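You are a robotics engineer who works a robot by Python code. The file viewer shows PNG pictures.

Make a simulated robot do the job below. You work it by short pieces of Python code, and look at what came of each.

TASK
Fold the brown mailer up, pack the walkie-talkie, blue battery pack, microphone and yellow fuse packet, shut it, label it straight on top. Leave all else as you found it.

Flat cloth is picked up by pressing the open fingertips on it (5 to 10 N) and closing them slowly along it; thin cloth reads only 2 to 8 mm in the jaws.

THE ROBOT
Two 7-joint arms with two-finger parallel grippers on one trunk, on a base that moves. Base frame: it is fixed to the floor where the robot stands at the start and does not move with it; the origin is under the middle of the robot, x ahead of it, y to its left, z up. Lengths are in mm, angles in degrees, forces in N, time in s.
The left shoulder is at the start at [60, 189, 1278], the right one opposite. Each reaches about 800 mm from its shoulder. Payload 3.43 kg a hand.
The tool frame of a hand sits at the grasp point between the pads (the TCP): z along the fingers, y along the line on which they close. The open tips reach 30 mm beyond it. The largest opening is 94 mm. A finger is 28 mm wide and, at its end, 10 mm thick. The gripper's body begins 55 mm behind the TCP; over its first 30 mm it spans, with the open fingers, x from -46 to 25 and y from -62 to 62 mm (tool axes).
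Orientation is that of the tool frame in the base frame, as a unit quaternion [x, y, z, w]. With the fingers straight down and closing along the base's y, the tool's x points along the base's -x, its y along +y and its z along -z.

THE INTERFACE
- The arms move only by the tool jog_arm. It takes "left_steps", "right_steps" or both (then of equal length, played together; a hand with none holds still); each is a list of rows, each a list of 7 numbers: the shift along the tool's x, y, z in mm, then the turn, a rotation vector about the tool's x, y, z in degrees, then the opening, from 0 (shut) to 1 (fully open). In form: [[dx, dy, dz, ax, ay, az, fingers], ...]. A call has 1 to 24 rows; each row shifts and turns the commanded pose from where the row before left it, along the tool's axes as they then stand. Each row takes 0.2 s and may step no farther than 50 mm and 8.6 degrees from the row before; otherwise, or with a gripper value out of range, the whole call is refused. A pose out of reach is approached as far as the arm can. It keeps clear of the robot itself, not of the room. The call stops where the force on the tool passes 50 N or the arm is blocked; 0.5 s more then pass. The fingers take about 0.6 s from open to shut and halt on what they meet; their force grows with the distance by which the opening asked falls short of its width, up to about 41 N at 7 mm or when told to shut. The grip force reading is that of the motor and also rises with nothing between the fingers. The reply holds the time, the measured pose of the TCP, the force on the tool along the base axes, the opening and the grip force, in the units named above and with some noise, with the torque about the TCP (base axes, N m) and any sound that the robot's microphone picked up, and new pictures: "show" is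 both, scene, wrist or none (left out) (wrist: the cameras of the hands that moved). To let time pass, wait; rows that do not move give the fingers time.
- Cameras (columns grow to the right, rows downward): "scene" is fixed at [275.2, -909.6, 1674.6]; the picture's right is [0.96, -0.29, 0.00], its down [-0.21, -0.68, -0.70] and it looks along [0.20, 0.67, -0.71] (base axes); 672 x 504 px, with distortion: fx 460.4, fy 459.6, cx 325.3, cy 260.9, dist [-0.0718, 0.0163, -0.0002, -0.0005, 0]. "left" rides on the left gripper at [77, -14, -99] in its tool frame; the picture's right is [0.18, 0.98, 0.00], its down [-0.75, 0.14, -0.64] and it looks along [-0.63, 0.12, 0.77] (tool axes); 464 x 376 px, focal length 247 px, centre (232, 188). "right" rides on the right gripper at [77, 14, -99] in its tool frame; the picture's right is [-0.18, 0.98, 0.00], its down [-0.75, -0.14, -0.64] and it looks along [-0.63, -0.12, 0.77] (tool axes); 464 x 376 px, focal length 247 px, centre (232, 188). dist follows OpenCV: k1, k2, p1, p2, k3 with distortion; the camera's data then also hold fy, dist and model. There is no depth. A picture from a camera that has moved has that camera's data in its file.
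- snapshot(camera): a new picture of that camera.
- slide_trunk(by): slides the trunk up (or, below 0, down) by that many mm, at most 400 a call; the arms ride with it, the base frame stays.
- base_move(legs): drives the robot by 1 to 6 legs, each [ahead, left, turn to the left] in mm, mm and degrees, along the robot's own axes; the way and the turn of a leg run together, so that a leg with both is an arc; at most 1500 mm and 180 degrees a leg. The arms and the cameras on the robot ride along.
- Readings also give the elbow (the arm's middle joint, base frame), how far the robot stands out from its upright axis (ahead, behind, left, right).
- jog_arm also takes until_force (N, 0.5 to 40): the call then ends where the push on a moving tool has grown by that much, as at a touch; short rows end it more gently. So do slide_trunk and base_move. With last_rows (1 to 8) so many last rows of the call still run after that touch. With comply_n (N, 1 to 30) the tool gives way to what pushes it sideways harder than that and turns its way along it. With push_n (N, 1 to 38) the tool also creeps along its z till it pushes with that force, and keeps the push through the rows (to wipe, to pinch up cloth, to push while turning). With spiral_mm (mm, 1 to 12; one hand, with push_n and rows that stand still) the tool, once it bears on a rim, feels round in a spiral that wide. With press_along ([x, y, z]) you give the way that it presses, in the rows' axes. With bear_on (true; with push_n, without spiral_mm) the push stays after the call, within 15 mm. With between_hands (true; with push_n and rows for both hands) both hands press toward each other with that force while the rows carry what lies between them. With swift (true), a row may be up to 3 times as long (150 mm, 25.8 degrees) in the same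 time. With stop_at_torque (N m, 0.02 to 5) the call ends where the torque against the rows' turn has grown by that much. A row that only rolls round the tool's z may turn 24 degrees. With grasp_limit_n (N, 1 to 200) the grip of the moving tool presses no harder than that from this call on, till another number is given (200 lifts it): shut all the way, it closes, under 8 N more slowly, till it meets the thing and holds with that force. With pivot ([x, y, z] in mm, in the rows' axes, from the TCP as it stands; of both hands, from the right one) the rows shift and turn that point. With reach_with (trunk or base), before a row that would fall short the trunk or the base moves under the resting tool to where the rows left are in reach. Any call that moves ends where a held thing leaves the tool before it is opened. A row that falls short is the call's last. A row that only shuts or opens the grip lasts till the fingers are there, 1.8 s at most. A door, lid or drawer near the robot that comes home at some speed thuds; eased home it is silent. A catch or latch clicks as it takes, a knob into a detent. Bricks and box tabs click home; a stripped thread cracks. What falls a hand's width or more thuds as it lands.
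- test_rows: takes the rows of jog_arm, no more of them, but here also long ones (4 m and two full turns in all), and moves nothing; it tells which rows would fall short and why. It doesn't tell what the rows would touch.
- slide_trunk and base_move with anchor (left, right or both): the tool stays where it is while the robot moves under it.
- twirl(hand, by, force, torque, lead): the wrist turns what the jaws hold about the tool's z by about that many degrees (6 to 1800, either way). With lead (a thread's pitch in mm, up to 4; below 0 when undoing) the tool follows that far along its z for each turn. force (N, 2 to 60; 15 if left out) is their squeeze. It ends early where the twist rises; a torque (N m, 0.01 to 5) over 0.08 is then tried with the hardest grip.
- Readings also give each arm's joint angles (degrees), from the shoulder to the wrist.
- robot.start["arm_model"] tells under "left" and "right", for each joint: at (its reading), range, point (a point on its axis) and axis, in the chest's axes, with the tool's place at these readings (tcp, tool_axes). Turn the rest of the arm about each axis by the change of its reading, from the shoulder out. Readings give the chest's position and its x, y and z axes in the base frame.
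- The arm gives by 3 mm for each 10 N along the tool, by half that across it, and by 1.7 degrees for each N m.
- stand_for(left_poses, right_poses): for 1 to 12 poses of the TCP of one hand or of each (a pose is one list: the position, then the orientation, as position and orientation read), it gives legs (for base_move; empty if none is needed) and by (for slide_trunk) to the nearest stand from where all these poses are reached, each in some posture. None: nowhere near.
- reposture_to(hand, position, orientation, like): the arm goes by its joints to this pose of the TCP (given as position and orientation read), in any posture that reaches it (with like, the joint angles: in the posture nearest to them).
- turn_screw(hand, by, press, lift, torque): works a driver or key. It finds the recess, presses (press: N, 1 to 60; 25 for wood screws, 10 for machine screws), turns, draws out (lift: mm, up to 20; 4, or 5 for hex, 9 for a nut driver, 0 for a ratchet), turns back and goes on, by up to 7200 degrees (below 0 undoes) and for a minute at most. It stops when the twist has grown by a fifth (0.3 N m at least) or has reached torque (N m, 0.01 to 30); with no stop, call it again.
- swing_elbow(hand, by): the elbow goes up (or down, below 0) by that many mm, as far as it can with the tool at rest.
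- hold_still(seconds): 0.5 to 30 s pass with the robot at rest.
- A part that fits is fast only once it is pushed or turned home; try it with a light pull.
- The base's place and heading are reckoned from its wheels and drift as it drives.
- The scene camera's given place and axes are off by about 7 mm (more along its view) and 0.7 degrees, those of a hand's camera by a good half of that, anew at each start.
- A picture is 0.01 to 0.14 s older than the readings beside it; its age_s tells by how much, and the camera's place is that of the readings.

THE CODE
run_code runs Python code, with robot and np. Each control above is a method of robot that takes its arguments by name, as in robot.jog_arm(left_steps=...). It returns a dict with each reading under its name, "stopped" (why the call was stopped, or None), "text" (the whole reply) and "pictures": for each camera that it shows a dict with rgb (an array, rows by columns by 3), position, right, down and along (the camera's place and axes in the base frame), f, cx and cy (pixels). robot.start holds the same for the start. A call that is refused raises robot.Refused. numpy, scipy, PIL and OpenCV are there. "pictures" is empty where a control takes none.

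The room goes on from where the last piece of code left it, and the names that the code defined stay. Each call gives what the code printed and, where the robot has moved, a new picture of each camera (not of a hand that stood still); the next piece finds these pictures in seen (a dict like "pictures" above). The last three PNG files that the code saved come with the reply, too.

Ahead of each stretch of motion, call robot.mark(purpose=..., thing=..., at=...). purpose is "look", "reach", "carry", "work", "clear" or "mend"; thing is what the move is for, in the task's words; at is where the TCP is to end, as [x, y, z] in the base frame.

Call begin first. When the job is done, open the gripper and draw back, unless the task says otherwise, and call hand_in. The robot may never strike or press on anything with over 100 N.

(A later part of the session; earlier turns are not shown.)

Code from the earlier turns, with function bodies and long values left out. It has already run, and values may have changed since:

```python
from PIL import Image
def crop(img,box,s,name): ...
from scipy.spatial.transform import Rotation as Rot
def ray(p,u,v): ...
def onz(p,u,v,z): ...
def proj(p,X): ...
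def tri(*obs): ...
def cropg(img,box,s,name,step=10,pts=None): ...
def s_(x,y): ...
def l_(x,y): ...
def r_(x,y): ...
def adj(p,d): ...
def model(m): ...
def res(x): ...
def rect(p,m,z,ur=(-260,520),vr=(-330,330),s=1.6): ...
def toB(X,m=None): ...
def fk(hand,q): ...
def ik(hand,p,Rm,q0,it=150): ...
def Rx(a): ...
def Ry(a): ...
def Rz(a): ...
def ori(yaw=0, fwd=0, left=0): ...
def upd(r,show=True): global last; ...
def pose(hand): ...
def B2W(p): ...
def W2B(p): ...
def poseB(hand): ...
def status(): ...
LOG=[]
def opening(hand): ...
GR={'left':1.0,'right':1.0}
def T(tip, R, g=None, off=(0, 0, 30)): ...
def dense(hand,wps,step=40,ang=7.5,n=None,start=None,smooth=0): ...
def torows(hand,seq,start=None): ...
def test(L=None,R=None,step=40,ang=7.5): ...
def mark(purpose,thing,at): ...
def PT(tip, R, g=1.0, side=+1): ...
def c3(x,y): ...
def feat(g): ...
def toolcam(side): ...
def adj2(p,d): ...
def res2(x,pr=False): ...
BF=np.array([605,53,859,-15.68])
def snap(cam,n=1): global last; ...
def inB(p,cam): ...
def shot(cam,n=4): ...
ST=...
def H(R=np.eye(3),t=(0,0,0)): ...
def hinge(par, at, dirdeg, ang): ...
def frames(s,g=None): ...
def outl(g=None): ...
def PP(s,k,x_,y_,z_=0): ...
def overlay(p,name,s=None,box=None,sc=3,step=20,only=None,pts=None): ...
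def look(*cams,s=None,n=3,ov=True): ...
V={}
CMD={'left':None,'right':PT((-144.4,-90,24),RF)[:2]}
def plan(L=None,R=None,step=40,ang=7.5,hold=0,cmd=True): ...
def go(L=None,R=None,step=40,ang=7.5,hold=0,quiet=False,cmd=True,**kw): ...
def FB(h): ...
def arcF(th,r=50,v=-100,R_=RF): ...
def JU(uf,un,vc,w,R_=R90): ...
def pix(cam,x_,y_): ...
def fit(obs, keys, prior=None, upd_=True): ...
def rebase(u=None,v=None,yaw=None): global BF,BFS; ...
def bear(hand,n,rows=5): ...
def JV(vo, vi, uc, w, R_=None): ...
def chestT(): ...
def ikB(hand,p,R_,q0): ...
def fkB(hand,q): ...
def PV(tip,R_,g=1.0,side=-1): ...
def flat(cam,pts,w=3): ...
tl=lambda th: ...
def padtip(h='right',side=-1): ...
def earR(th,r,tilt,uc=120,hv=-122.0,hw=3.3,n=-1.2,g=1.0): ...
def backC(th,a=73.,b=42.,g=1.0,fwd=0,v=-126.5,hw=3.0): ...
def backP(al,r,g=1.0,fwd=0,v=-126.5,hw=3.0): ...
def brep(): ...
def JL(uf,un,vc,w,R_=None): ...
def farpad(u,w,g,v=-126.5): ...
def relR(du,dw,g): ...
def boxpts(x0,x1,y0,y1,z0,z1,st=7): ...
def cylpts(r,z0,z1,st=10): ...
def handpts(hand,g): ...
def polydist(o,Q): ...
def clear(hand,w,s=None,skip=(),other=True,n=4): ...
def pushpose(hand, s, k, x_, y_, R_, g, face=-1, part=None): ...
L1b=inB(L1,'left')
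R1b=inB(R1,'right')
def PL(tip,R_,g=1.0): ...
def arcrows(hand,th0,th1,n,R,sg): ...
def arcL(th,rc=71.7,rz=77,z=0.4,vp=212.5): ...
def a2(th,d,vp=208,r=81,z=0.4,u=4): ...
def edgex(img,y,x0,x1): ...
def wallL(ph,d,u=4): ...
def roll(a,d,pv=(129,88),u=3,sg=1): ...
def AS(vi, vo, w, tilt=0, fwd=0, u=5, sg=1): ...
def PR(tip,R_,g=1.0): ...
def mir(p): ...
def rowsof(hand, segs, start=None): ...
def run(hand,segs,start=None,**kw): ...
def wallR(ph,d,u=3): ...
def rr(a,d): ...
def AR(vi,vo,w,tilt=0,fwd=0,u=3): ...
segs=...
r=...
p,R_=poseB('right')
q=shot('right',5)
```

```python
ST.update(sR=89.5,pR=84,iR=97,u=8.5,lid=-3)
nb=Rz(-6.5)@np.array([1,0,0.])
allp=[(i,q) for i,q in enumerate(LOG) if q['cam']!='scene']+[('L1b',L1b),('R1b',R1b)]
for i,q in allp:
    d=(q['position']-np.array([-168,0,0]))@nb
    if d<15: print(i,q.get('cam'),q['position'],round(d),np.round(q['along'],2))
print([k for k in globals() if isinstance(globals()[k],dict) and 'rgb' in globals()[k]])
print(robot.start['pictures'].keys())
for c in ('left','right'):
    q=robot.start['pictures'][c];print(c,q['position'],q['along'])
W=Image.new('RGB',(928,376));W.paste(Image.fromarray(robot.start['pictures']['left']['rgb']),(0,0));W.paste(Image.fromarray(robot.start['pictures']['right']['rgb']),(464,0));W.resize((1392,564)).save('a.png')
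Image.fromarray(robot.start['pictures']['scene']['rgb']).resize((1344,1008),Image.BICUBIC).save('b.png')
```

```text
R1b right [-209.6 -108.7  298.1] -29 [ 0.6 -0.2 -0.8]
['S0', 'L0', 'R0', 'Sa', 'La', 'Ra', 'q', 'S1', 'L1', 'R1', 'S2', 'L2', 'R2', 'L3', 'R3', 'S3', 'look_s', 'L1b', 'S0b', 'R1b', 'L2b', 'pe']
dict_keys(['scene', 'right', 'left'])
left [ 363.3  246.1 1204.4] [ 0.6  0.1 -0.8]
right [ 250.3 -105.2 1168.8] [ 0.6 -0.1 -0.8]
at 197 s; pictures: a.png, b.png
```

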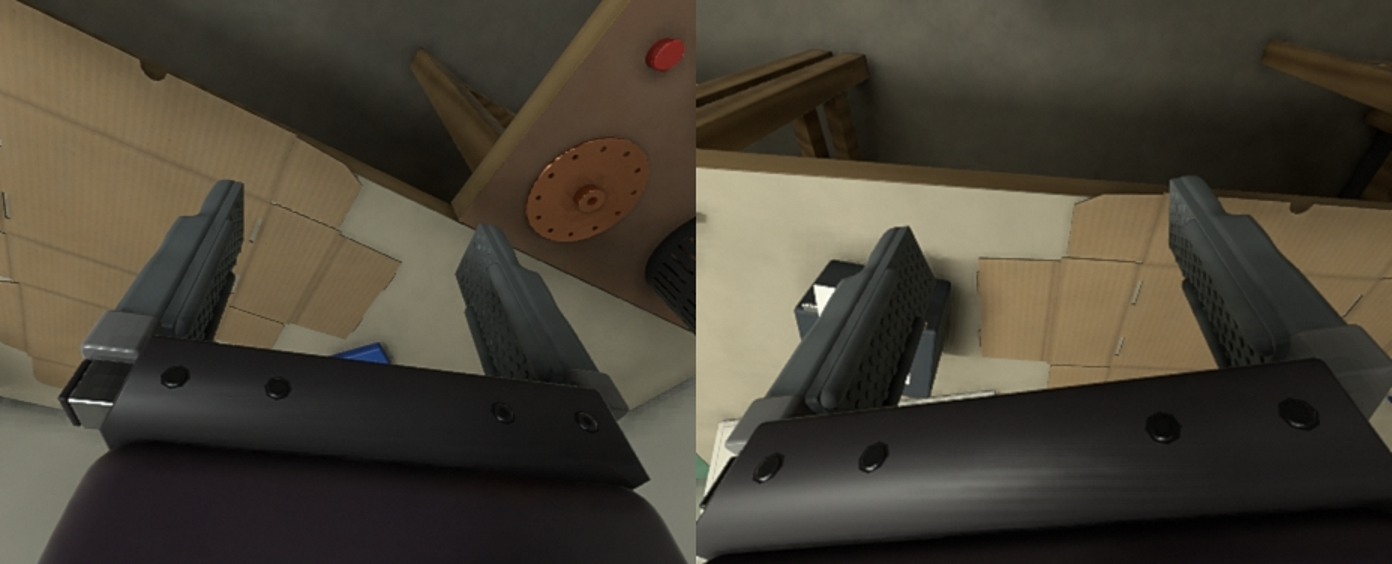

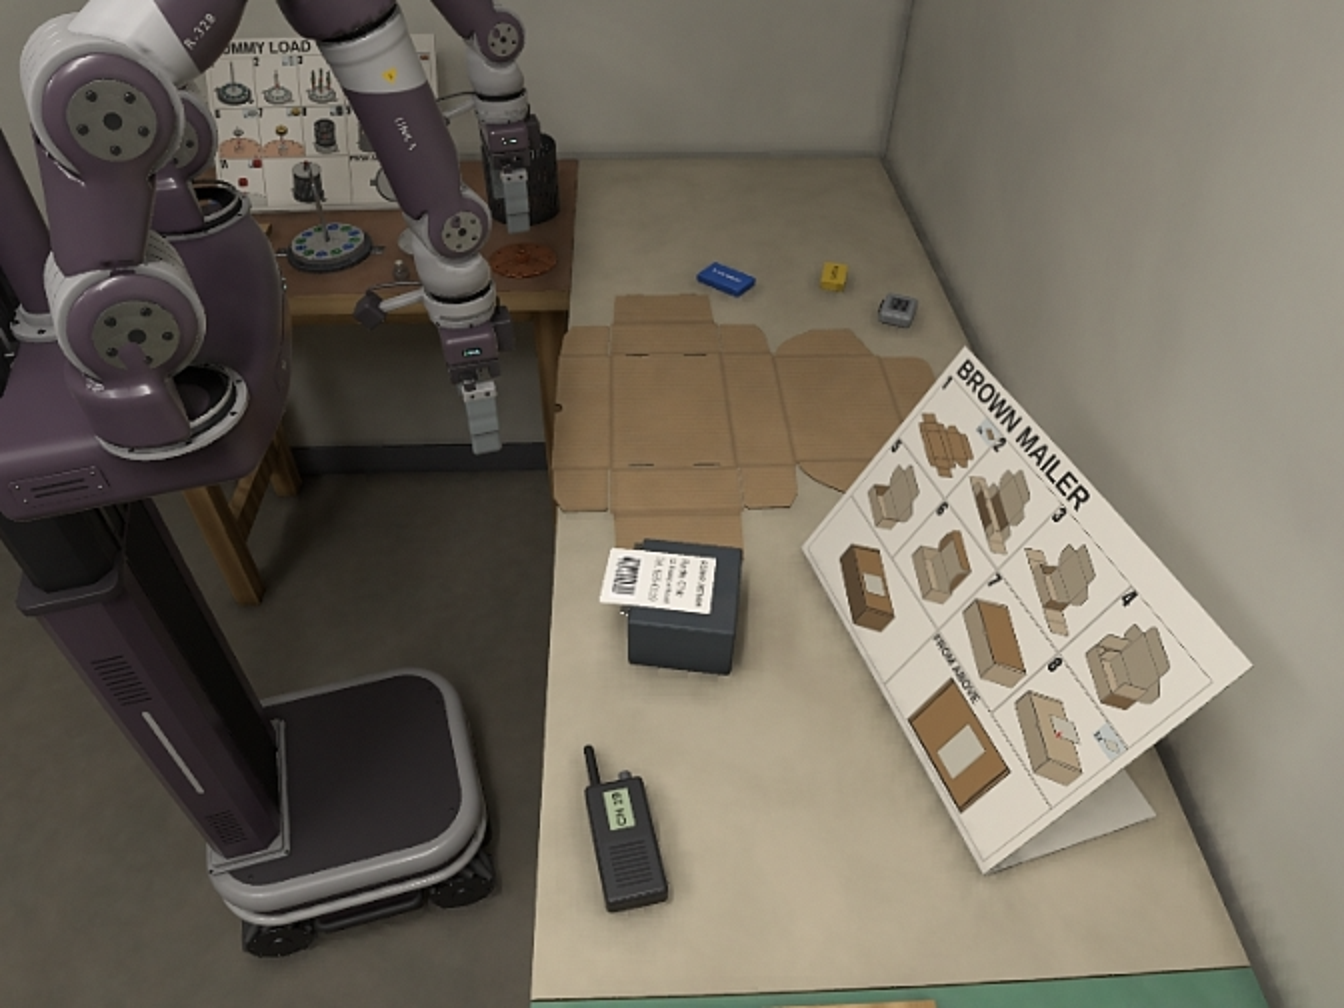

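```python
R0p=robot.start['pictures']['right'];L0p=robot.start['pictures']['left'];S0p=robot.start['pictures']['scene']
Image.fromarray(R0p['rgb']).crop((0,0,464,160)).resize((1392,480),Image.BICUBIC).point(lambda v:int(255*min(1,v/120)**.7)).save('a.png')
Image.fromarray(L0p['rgb']).crop((100,0,464,200)).resize((1456,800),Image.BICUBIC).point(lambda v:int(255*min(1,v/120)**.7)).save('b.png')
Rb=Rz(-15.7).T;c0=np.array([185.3,153.9,0])
def rob(p): return np.round(Rb@(np.array(p)-c0))
for nm,q,px,z in (('rleg foot',R0p,(114,37),0),('rleg foot2',R0p,(114,53),0),('rleg back',R0p,(100,105),0),('side leg foot',R0p,(380,28),0),('side leg foot',R0p,(378,42),0),('L side leg',L0p,(275,40),0),('L side leg',L0p,(280,31),0),('edge',R0p,(0,112),859),('edge',R0p,(250,130),859),('side corner',L0p,(302,139),859),('side edge',L0p,(400,5),859),('side edge S',S0p,(150,147),859),('side edge S',S0p,(284,145),859),('side leg S',S0p,(131,301),0)):
    print(nm,rob(onz(q,*px,z)))
for nm,p in (('walkie',(-160,-655,0)),('battery',(124,304,0)),('fuse',(305,285,0)),('mic',(375,180,0)),('box',(8,0,0))): print(nm,rob(B2W(p)))
print(robot.start['arm_model']['left'])
```

```text
rleg foot [ 348. -697.    0.]
rleg foot2 [ 408. -710.    0.]
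rleg back [ 643. -825.    0.]
side leg foot [223. 370.   0.]
side leg foot [270. 385.   0.]
L side leg [236. 385.   0.]
L side leg [200. 386.   0.]
edge [ 289. -521.  859.]
edge [ 286. -194.  859.]
side corner [267. 319. 859.]
side edge [ 81. 316. 859.]
side edge S [-186.  357.  859.]
side edge S [265. 353. 859.]
side leg S [-521.  405.    0.]
walkie [ 365. -641.  859.]
battery [539. 344. 859.]
fuse [721. 346. 859.]
mic [802. 250. 859.]
box [458.  29. 859.]
{'at': [10.65, 25.87, 17.27, 101.83, 0.01, 34.99, -10.66], 'range': [[-129.0, 129.0], [-18.0, 155.0], [-26.0, 95.0], [2.0, 147.0], [-164.0, 164.0], [-115.0, 55.0], [-172.0, 172.0]], 'point': [[58.2, 188.3, -99.4], [58.1, 188.3, 0.6], [126.0, 201.0, 143.5], [257.4, 225.7, 235.8], [334.2, 240.2, 185.0], [438.1, 259.8, 34.5], [438.3, 259.8, -35.5]], 'axis': [[-0.0015, -0.0004, 1.0], [-0.1848, 0.9828, 0.0001], [-0.1848, 0.9828, 0.0001], [-0.1848, 0.9828, 0.0001], [-0.5651, -0.1064, 0.8181], [-0.1849, 0.9827, 0.0001], [-0.0019, -0.0004, 1.0]], 'slides': [False, False, False, False, False, False, False], 'tcp': [438.5, 259.9, -170.5], 'tool_axes': [[-1.0, 0.0, -0.0019], [0.0, 1.0, 0.0004], [0.0019, 0.0004, -1.0]]}
at 197 s; pictures: a.png, b.png
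```

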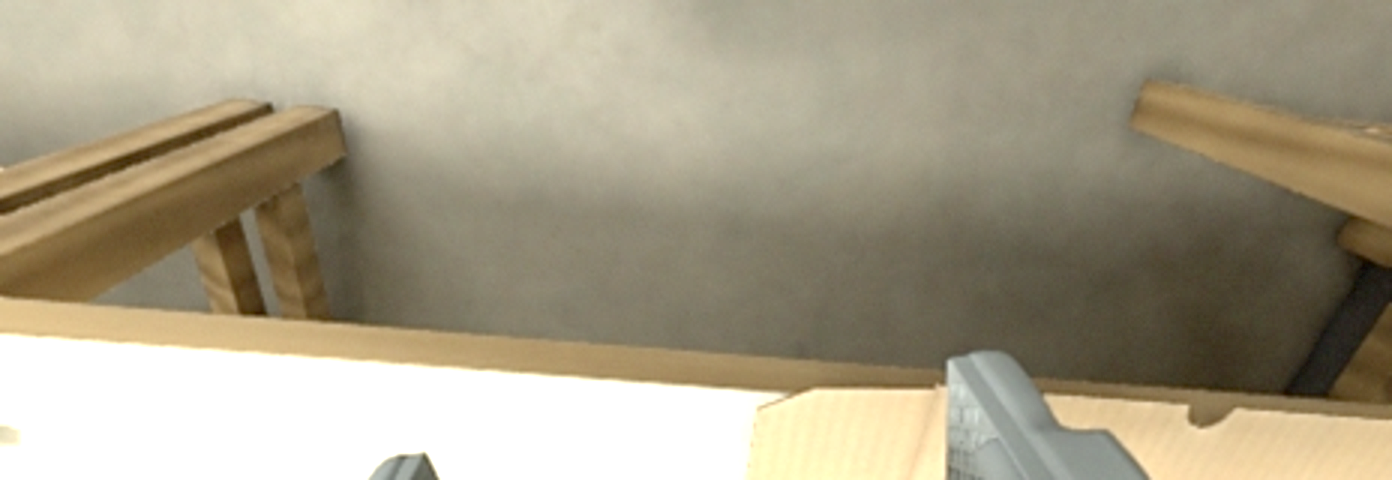

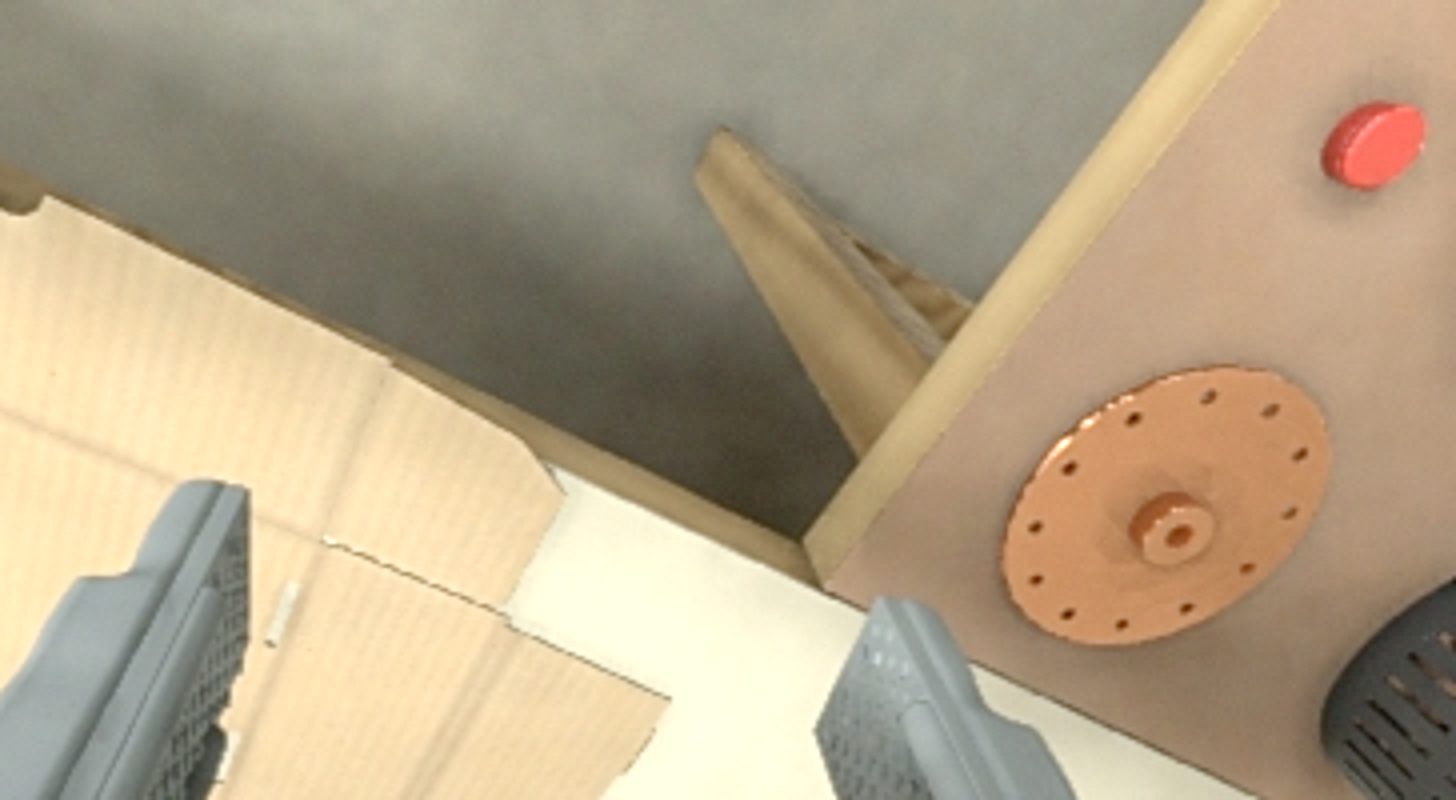

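```python
sc=V['scene']
cropg(sc['rgb'],(280,365,345,462),12,'a.png',5)
cropg(sc['rgb'],(340,120,470,170),10,'b.png',5)
for px in ((294,392.5),(321.5,388.5),(333,446),(303,451),(294.5,373.5)): print(px,onz(sc,*px,30))
cropg(L1b['rgb'],(100,120,340,260),6,'c.png',10)
```

```text
(294, 392.5) [-186.5 -586.9   30. ]
(321.5, 388.5) [-134.9 -585.7   30. ]
(333, 446) [-130.3 -696.9   30. ]
(303, 451) [-182.  -698.4   30. ]
(294.5, 373.5) [-181.7 -547.1   30. ]
at 197 s; pictures: a.png, b.png, c.png
```

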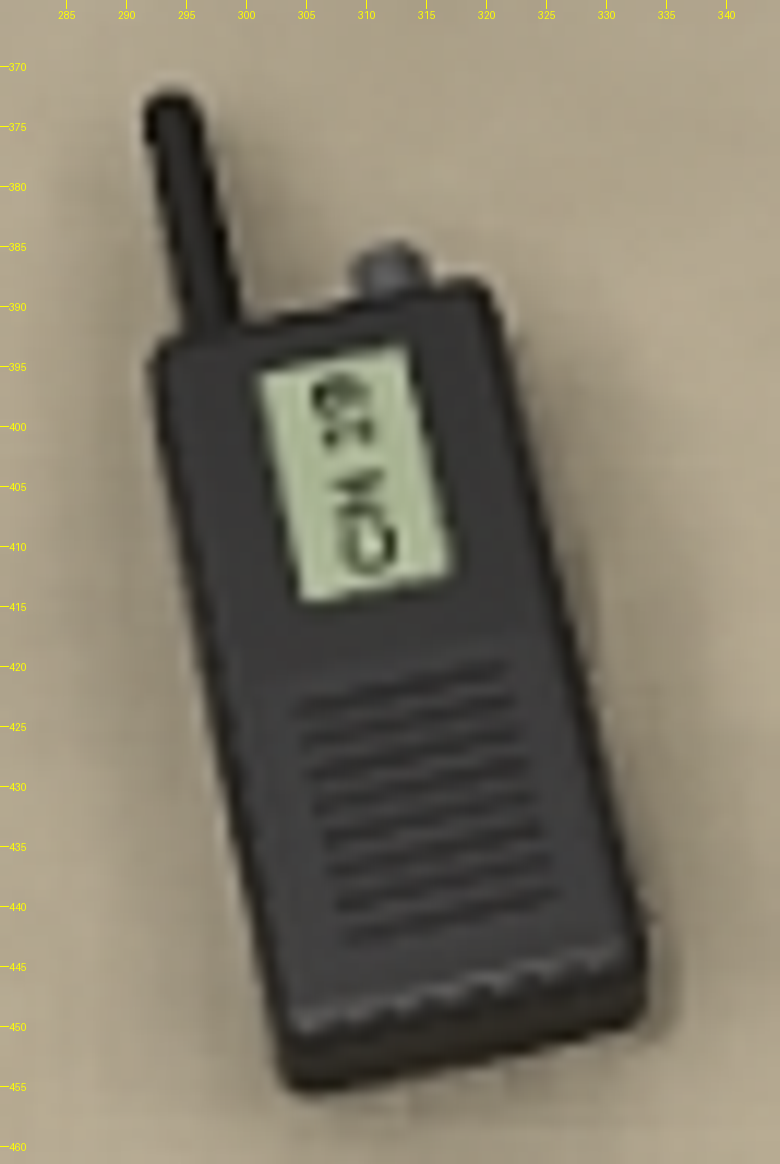

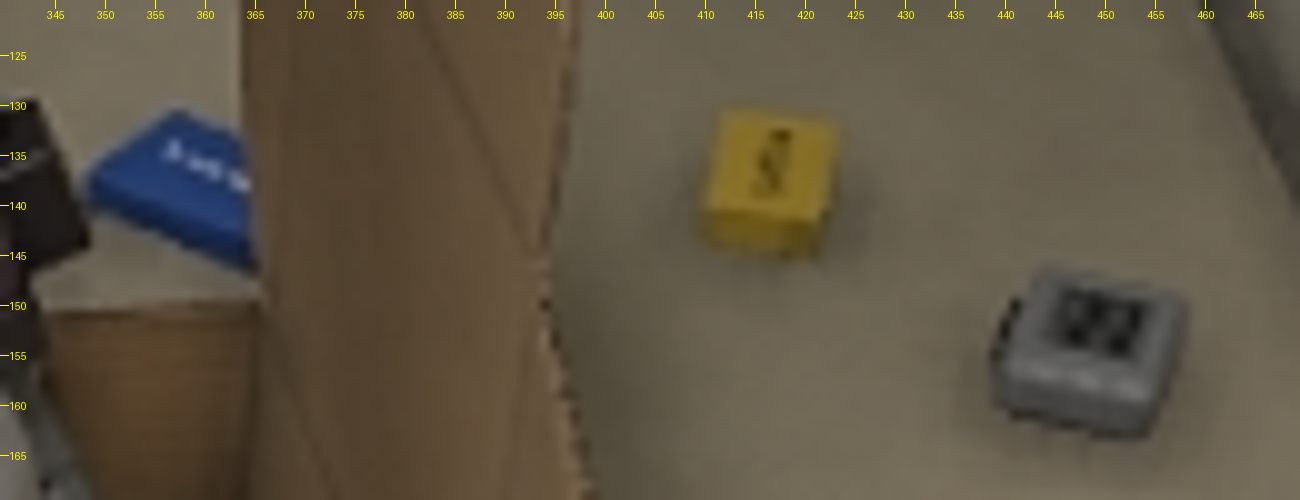

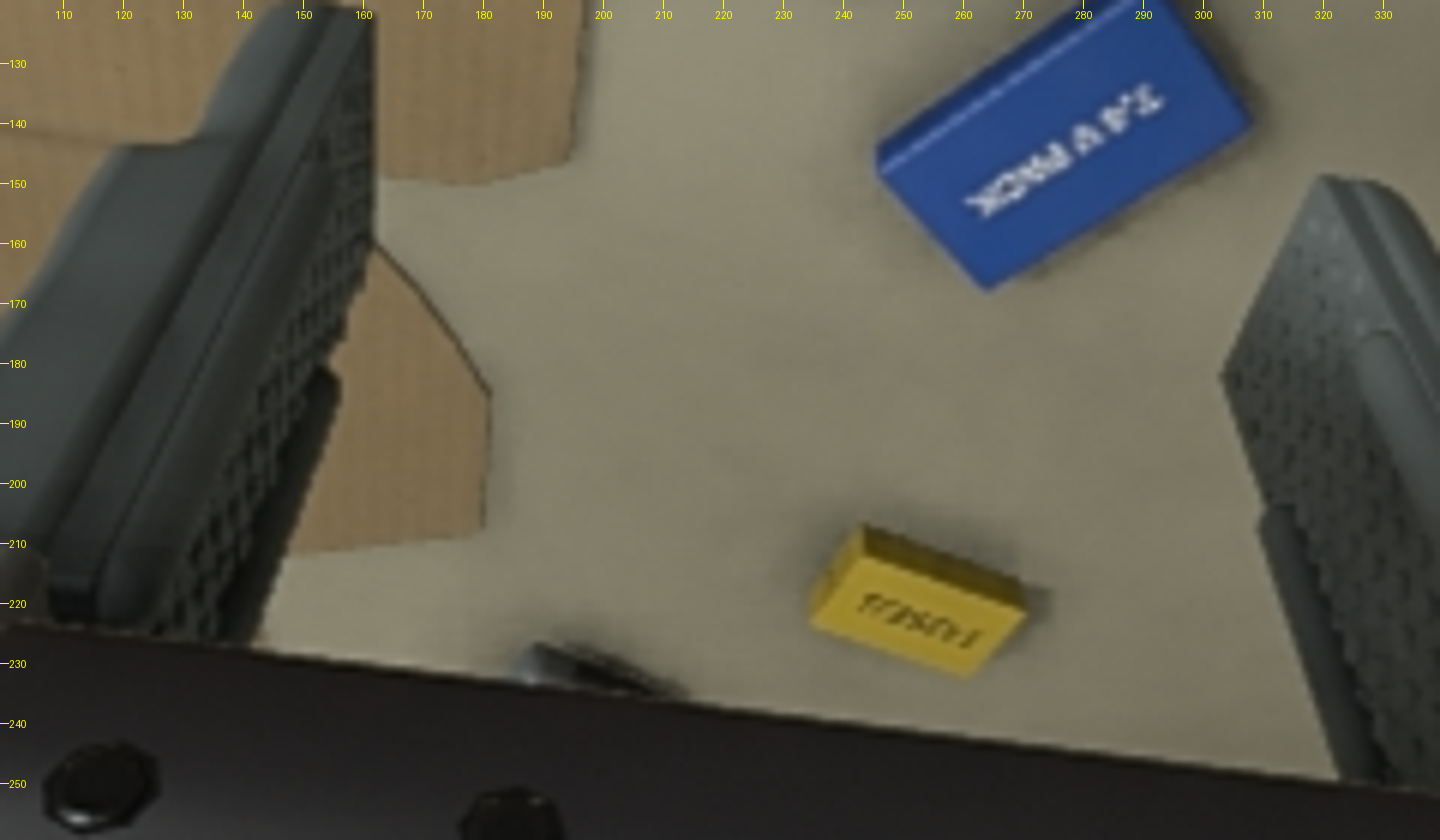

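```python
for a,b in (((243.5,212),(410,140)),((270.5,221.5),(412,130.5)),((261,232.5),(423,131.5)),((234.5,223),(421.5,141.5))): print('fuse',tri((L1b,*a),(sc,*b)))
for px in ((440,156.5),(454.5,159),(458,149),(443.5,146.5)): print('mic',onz(sc,*px,25))
for px in ((439,160.5),(453.5,163.5)): print('mic foot',onz(sc,*px,2))
for h in (20,25,30,35): print('walkie h',h,onz(sc,303,450,h),onz(sc,303.5,455.5,1.3))
def simq(hand,w,fw=190,dz=0,q0=(0,45,30,85,0,20,0)):
    c,A=chestT();c=c+Rz(-15.7)@[fw,0,dz]
    pc=A.T@(B2W(w[0])-c);sh=np.array([58,188*(1 if hand=='left' else -1)])
    az=np.degrees(np.arctan2(pc[1]-sh[1],pc[0]-sh[0]));q0=np.array(q0,float);q0[0]=az
    Rc=A.T@Rz(BF[3])@w[1];best=None
    for j7 in (-120,-60,0,60,120):
        q0[6]=j7;o=ik(hand,pc,Rc,q0)
        if best is None or (o[1]+o[2]+abs(o[0][4])*.01)<(best[1]+best[2]+abs(best[0][4])*.01): best=o
    return np.round(best[0]).astype(int).tolist(),round(best[1],1),round(best[2],1)
for fw,dz in ((190,0),(190,-100),(160,-100),(160,-130)):
    print(fw,dz)
    for nm,h,w in (('walkie pick','right',T((-158,-642,6),ori(92))),('walkie put','right',T((-15,-20,9),ori(90))),('walkie pick-90','right',T((-158,-642,6),ori(-88))),('bat pick','left',T((124,304,4),ori(-47))),('bat put','left',T((35,70,7),ori(0))),
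                   ('mic pick','left',T((375,180,6),ori(-25,0))),('mic pick 10','left',T((375,180,6),Rz(-25)@ori(0,10))),('mic put','left',T((42,0,9),ori(0,10))),('fuse pick','left',T((305,285,5),ori(-115))),('fuse put','left',T((42,-65,8),ori(0)))):
        print('  ',nm,simq(h,w,fw,dz))
```

```text
fuse (array([274.5, 267.4,  13.1]), [0.008757576438288287, 0.008757576438342258])
fuse (array([296.8, 323.6,  14. ]), [0.4200701494255147, 0.4200701494254691])
fuse (array([330.6, 309.5,  15.5]), [0.8565095979243084, 0.856509597924344])
fuse (array([308.6, 252.9,  12.9]), [0.8808376083104118, 0.8808376083103375])
mic [333.9 143.4  25. ]
mic [374.2 124.5  25. ]
mic [404.8 177.8  25. ]
mic [363.4 197.4  25. ]
mic foot [338.8 155.5   2. ]
mic foot [379.  133.8   2. ]
walkie h 20 [-181.7 -692.7   20. ] [-181.7 -695.2    1.3]
walkie h 25 [-181.8 -694.7   25. ] [-181.7 -695.2    1.3]
walkie h 30 [-181.8 -696.7   30. ] [-181.7 -695.2    1.3]
walkie h 35 [-181.9 -698.7   35. ] [-181.7 -695.2    1.3]
190 0
   walkie pick ([74, 84, -12, 86, -2, 23, -171], np.float64(0.6), np.float64(0.5))
   walkie put ([-45, 45, 46, 95, -1, -6, -50], np.float64(0.0), np.float64(0.0))
   walkie pick-90 ([74, 68, 20, 66, 0, 26, 7], np.float64(0.0), np.float64(0.0))
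   bat pick ([28, 51, 38, 87, -1, 3, -67], np.float64(0.0), np.float64(0.0))
   bat put ([-21, 44, 49, 99, 0, -11, 28], np.float64(0.0), np.float64(0.0))
   mic pick ([6, 101, -8, 33, 0, 54, -25], np.float64(4.8), np.float64(0.7))
   mic pick 10 ([8, 84, 10, 43, 8, 35, -33], np.float64(0.0), np.float64(0.0))
   mic put ([-38, 26, 80, 72, 60, -8, -16], np.float64(0.0), np.float64(0.0))
   fuse pick ([18, 77, 15, 51, 0, 37, -127], np.float64(0.0), np.float64(0.0))
   fuse put ([-41, 51, 38, 87, 1, 4, 46], np.float64(0.0), np.float64(0.0))
190 -100
   walkie pick ([74, 68, -12, 96, -2, 28, -171], np.float64(0.8), np.float64(0.6))
   walkie put ([-45, 24, 44, 108, 2, 3, -53], np.float64(0.0), np.float64(0.0))
   walkie pick-90 ([74, 53, 17, 79, 0, 31, 7], np.float64(0.0), np.float64(0.0))
   bat pick ([28, 33, 36, 100, 0, 11, -68], np.float64(0.0), np.float64(0.0))
   bat put ([-21, 24, 44, 114, -1, -2, 29], np.float64(0.0), np.float64(0.0))
   mic pick ([6, 85, -12, 54, 0, 54, -25], np.float64(0.9), np.float64(0.2))
   mic pick 10 ([8, 65, 14, 55, 7, 37, -32], np.float64(0.0), np.float64(0.0))
   mic put ([-38, -9, 92, 77, -29, 14, 72], np.float64(0.0), np.float64(0.0))
   fuse pick ([18, 60, 17, 63, 0, 40, -127], np.float64(0.0), np.float64(0.0))
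   fuse put ([-41, 33, 35, 99, 1, 12, 47], np.float64(0.0), np.float64(0.0))
160 -100
   walkie pick ([71, 60, 5, 84, 0, 31, -169], np.float64(0.0), np.float64(0.0))
   walkie put ([-41, 39, 22, 118, 3, 2, -58], np.float64(0.0), np.float64(0.0))
   walkie pick-90 ([71, 54, 17, 76, 0, 33, 11], np.float64(0.0), np.float64(0.0))
   bat pick ([26, 37, 33, 95, 0, 15, -66], np.float64(0.0), np.float64(0.0))
   bat put ([-18, 26, 41, 110, 1, 2, 24], np.float64(0.0), np.float64(0.0))
   mic pick ([6, 88, -14, 50, 0, 54, -24], np.float64(14.9), np.float64(2.9))
   mic pick 10 ([8, 76, 6, 45, 6, 45, -30], np.float64(0.0), np.float64(0.0))
   mic put ([-34, 1, 82, 78, -29, 13, 69], np.float64(0.0), np.float64(0.0))
   fuse pick ([17, 67, 12, 54, 0, 47, -126], np.float64(0.0), np.float64(0.0))
   fuse put ([-38, 36, 33, 95, 0, 16, 44], np.float64(0.0), np.float64(0.0))
160 -130
   walkie pick ([71, 50, 18, 77, 0, 35, -169], np.float64(0.0), np.float64(0.0))
   walkie put ([-41, 35, 18, 122, 1, 5, -57], np.float64(0.0), np.float64(0.0))
   walkie pick-90 ([71, 50, 17, 78, 0, 35, 11], np.float64(0.0), np.float64(0.0))
   bat pick ([26, 32, 32, 98, 0, 18, -66], np.float64(0.0), np.float64(0.0))
   bat put ([-18, 21, 40, 113, 1, 6, 24], np.float64(0.0), np.float64(0.0))
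   mic pick ([6, 85, -18, 56, 0, 54, -24], np.float64(16.2), np.float64(3.1))
   mic pick 10 ([8, 71, 6, 48, 6, 46, -30], np.float64(0.0), np.float64(0.0))
   mic put ([-34, 0, 72, 88, -28, 14, 68], np.float64(0.0), np.float64(0.0))
   fuse pick ([17, 63, 12, 57, 0, 49, -126], np.float64(0.0), np.float64(0.0))
   fuse put ([-38, 31, 32, 98, 0, 19, 44], np.float64(0.0), np.float64(0.0))
at 197 s; pictures: none, as the robot has not moved
```

```python
FW=170;DZ=-100
dv=Rz(-6.5)@np.array([FW,0,DZ])
pl,Rl=poseB('left');pr,Rr=poseB('right');CMD['left']=(pl,Rl);CMD['right']=(pr+[0,0,-13],Rr)
hovB=T((124,304,115),ori(-47),.8);hovW=T((-158,-641,125),ori(-88),.85)
Lw=[T((30,127,45),ori(0,24,1.5),.35)+(20,),T((18,128,100),ori(0,10,0),.45)+(25,),T((5,150,150),ori(-5,0,0),.6),(hovB[0]-dv,hovB[1],.8)]
Rw=[T((30,-127,45),ori(0,24,-2),.35)+(20,),T((16,-128,100),ori(0,10,0),.45)+(25,),T((-10,-170,150),ori(-8,0,0),.6),(hovW[0]-dv,hovW[1],.85)]
GR['left']=GR['right']=.35
test(L=Lw,R=Rw,step=48,ang=8.4)
for h,W_ in (('left',Lw),('right',Rw)):
    for w in W_[:3]: print(h,clear(h,w,skip=tuple((k,'f') for k in ('iL','pL','sL','eFL','eBL','iR','pR','sR','eFR','eBR')),n=2))
```

```text
{'left': 18, 'right': 18}
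every row is in reach
left [(30.4, 'body', 'pL'), (31.9, 'body', 'iL')]
left [(46.7, 'body', 'lid'), (46.8, 'body', 'dL')]
left [(47.6, 'body', 'dL'), (50.2, 'body', 'lid')]
right [(30.4, 'body', 'pR'), (31.9, 'body', 'iR')]
right [(46.5, 'body', 'dR'), (46.8, 'body', 'lid')]
right [(58.7, 'body', 'dR'), (71.6, 'body', 'lid')]
at 197 s; pictures: scene
```

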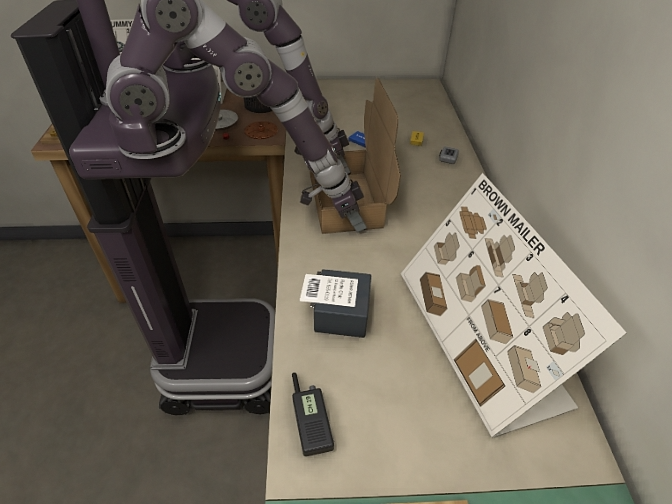

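```python
def go2(L=None,R=None,pre=None,post=None,step=48,ang=8.4,cmd=True,**kw):
    # pre/post: {hand: opening} rows that only move the fingers
    if pre:
        for h,g in pre.items(): GR[h]=g
    pl=plan(L,R,step,ang,0,cmd)
    for h in pl:
        if pre: pl[h]=[[0,0,0,0,0,0,float(GR[h])]]+pl[h]
        if post: pl[h]=pl[h]+[[0,0,0,0,0,0,float(post.get(h,pl[h][-1][6]))]]
    N=len(next(iter(pl.values())));k=int(np.ceil(N/24));m=int(np.ceil(N/k))
    for i in range(0,N,m):
        r=upd(robot.jog_arm(**{h+'_steps':v[i:i+m] for h,v in pl.items()},**kw),False)
        for h,v in pl.items(): GR[h]=v[i:i+m][-1][6]
        if r['stopped']: break
    for h,w in (('left',L),('right',R)):
        if w:
            CMD[h]=None if r['stopped'] else w[-1][:2]
            p,R_=poseB(h);print(h,N,'rows, miss',p-w[-1][0],np.degrees(Rot.from_matrix(R_@w[-1][1].T).as_rotvec()))
    status();return r
mark('clear','side walls of the brown mailer',hovW[0]-dv)
r=go2(L=Lw,R=Rw,pre={'left':.35,'right':.35},grasp_limit_n=22)
look('left','right','scene')
```

```text
left 19 rows, miss [  65.7 -196.2 -202.7] [ -8.9 -23.5  45.6]
right 19 rows, miss [ 343.3  496.5 -212.6] [-21.  -17.3  86.6]
t 198.8 stopped None
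left tcp [ 20.8 127.   42.3] tip [ 33.2 127.5  15. ] z [0.41, 0.02, -0.91] y [0.01, 1.0, 0.02] F [ 0.8 -0.8  1.4] w 32.3 gf 0.1 q [-8, 28, 91, 43, -124, 9, 137]
right tcp [  16.4 -125.2   42.4] tip [  28.8 -126.6   15.1] z [0.41, -0.05, -0.91] y [0.01, 1.0, -0.05] F [ 0.2 -0.4  3.6] w 32.9 gf 0.0 q [-16, 33, 88, 34, -83, 6, 90]
  > right hand out of reach, approached as far as the arm can: row 1 (row 1: the arm can't take that pose from this posture; short by 0.0 mm and 3.0 degrees)
  > left joints allow a turn about the tool's z of: [350.0, -50.0]
  > right joints allow a turn about the tool's z of: [110.0, -340.0]
  > stops so far: 2, the hardest at 62 N
at 199 s; pictures: scene, right, left, a.png, b.png, c.png
```

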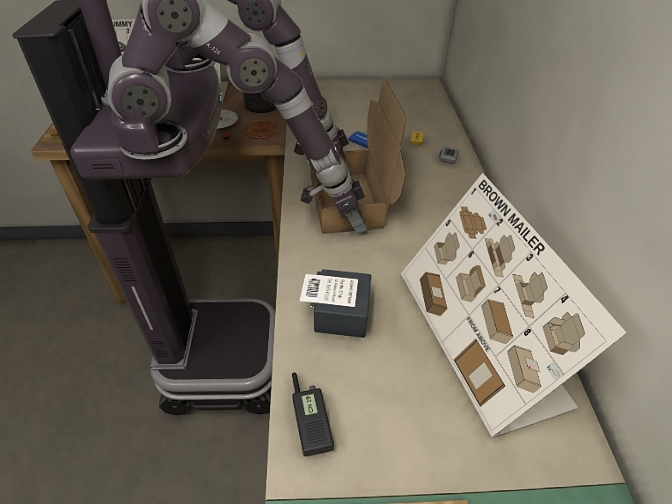

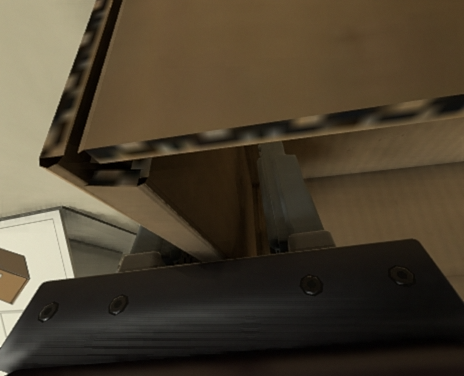

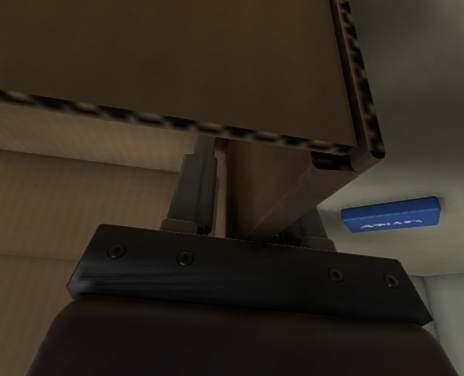

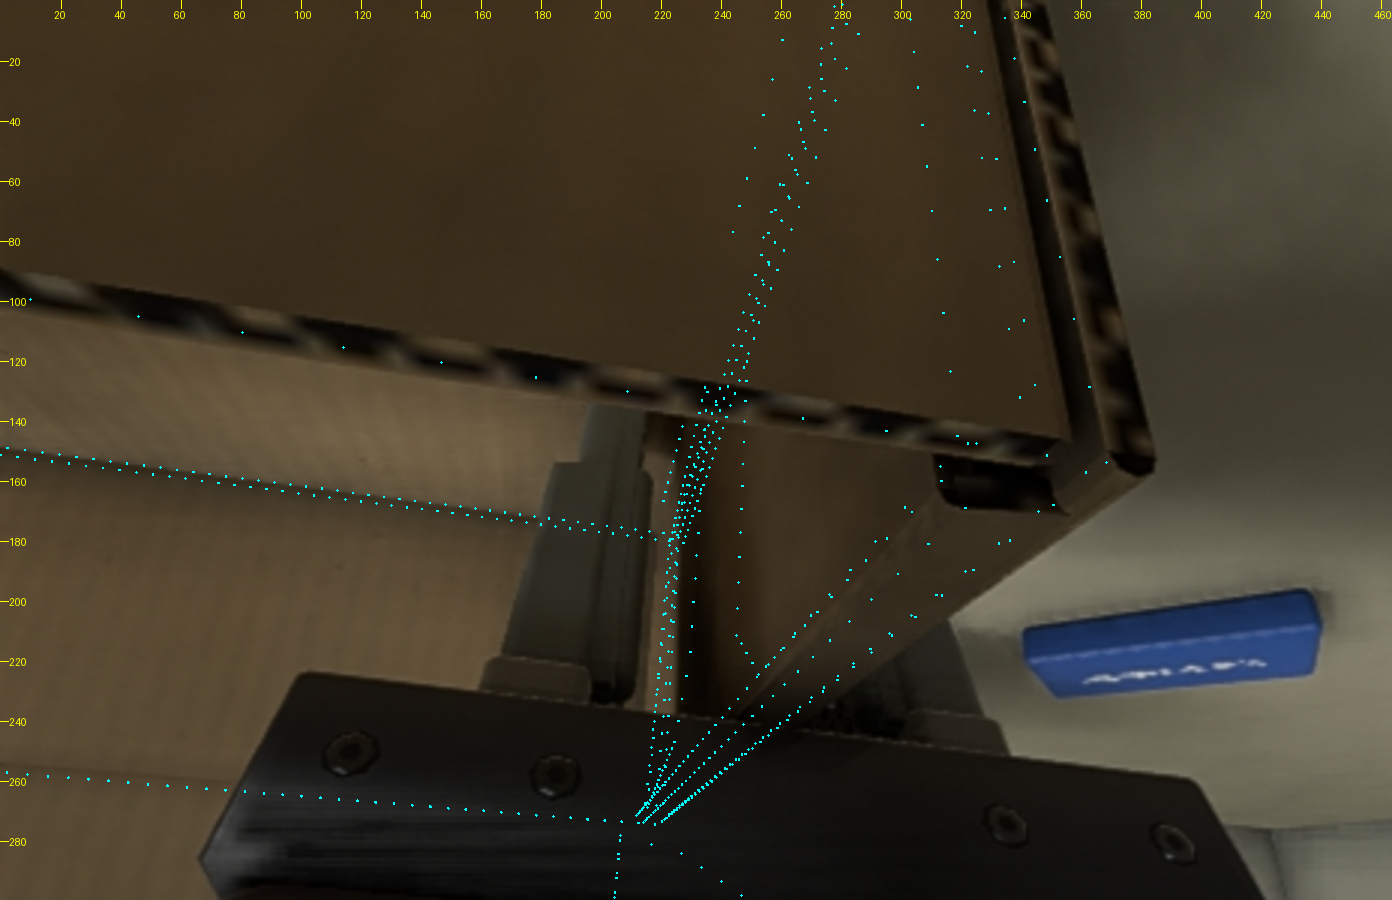

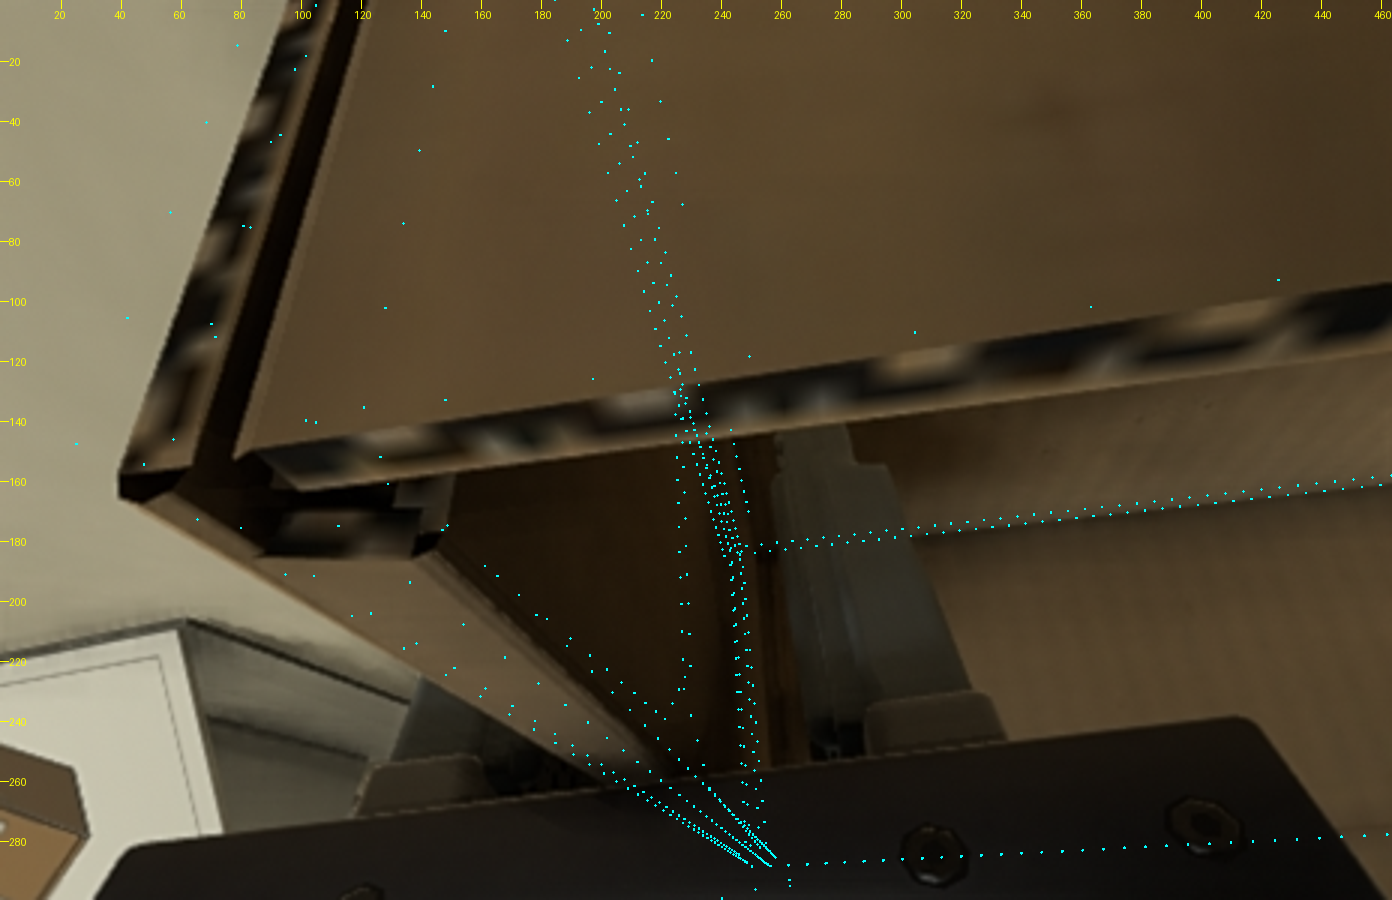

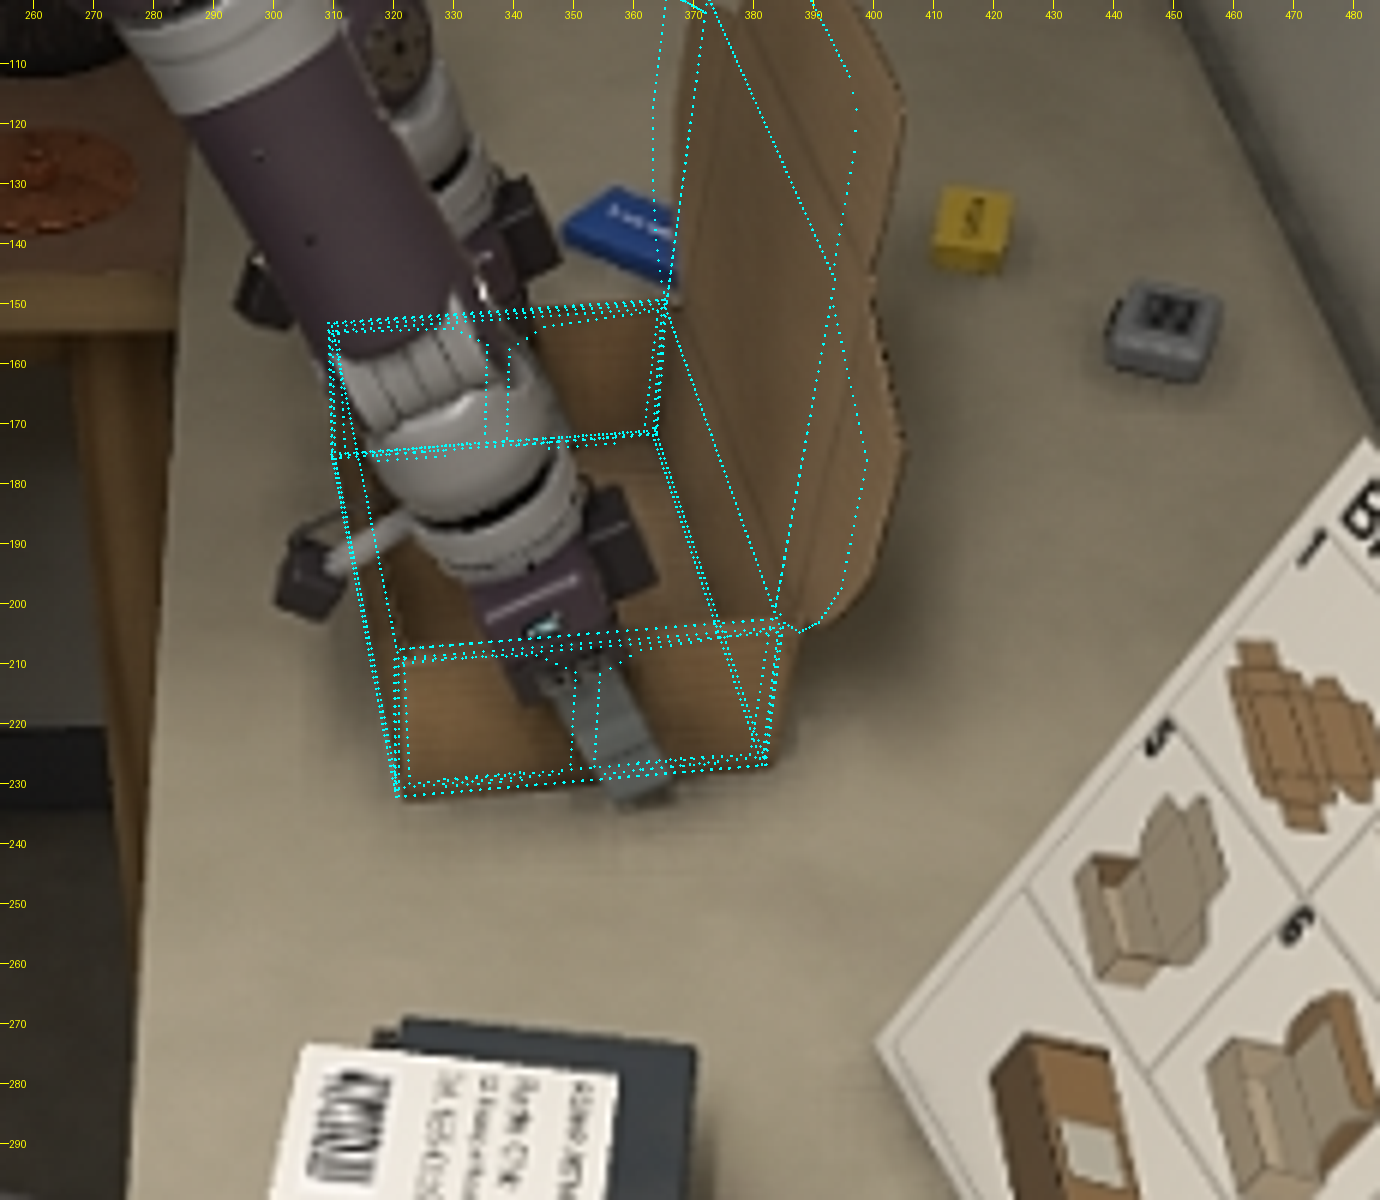

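```python
CMD['left']=CMD['right']=None
ST.update(b=87.5,lid=-4.5,u=9)
Lw[0]=T((30,127,45),ori(0,22,1),.35)+(20,);Rw[0]=T((28,-127,45),ori(0,22,-2.5),.35)+(20,)
test(L=Lw,R=Rw,step=48,ang=8.4)
r=go2(L=Lw,R=Rw)
look('scene')
```

```text
{'left': 17, 'right': 17}
every row is in reach
left 17 rows, miss [ 0.8 -0.9 -3.9] [-0.1 -0.2  0.2]
right 17 rows, miss [ -3.3  -4.7 -17. ] [ 0.1 -0.1  0. ]
t 205.2 stopped None
left tcp [-44.1 322.4 241.1] tip [-44.  322.3 211.1] z [0.0, -0.0, -1.0] y [0.73, 0.68, 0.0] F [-0.7 -0.5  0.1] w 75.1 gf 0.0 q [27, 26, 16, 113, 0, 25, -67]
right tcp [-330.2 -626.4  238. ] tip [-330.1 -626.4  208. ] z [0.0, 0.0, -1.0] y [1.0, 0.04, 0.0] F [-0.6  0.1 -0.1] w 79.7 gf 0.0 q [73, 55, -14, 99, 0, 40, 8]
  > left joints allow a turn about the tool's z of: [100.0, -240.0]
  > right joints allow a turn about the tool's z of: [160.0, -180.0]
  > stops so far: 2, the hardest at 62 N
at 205 s; pictures: scene, right, left, a.png
```

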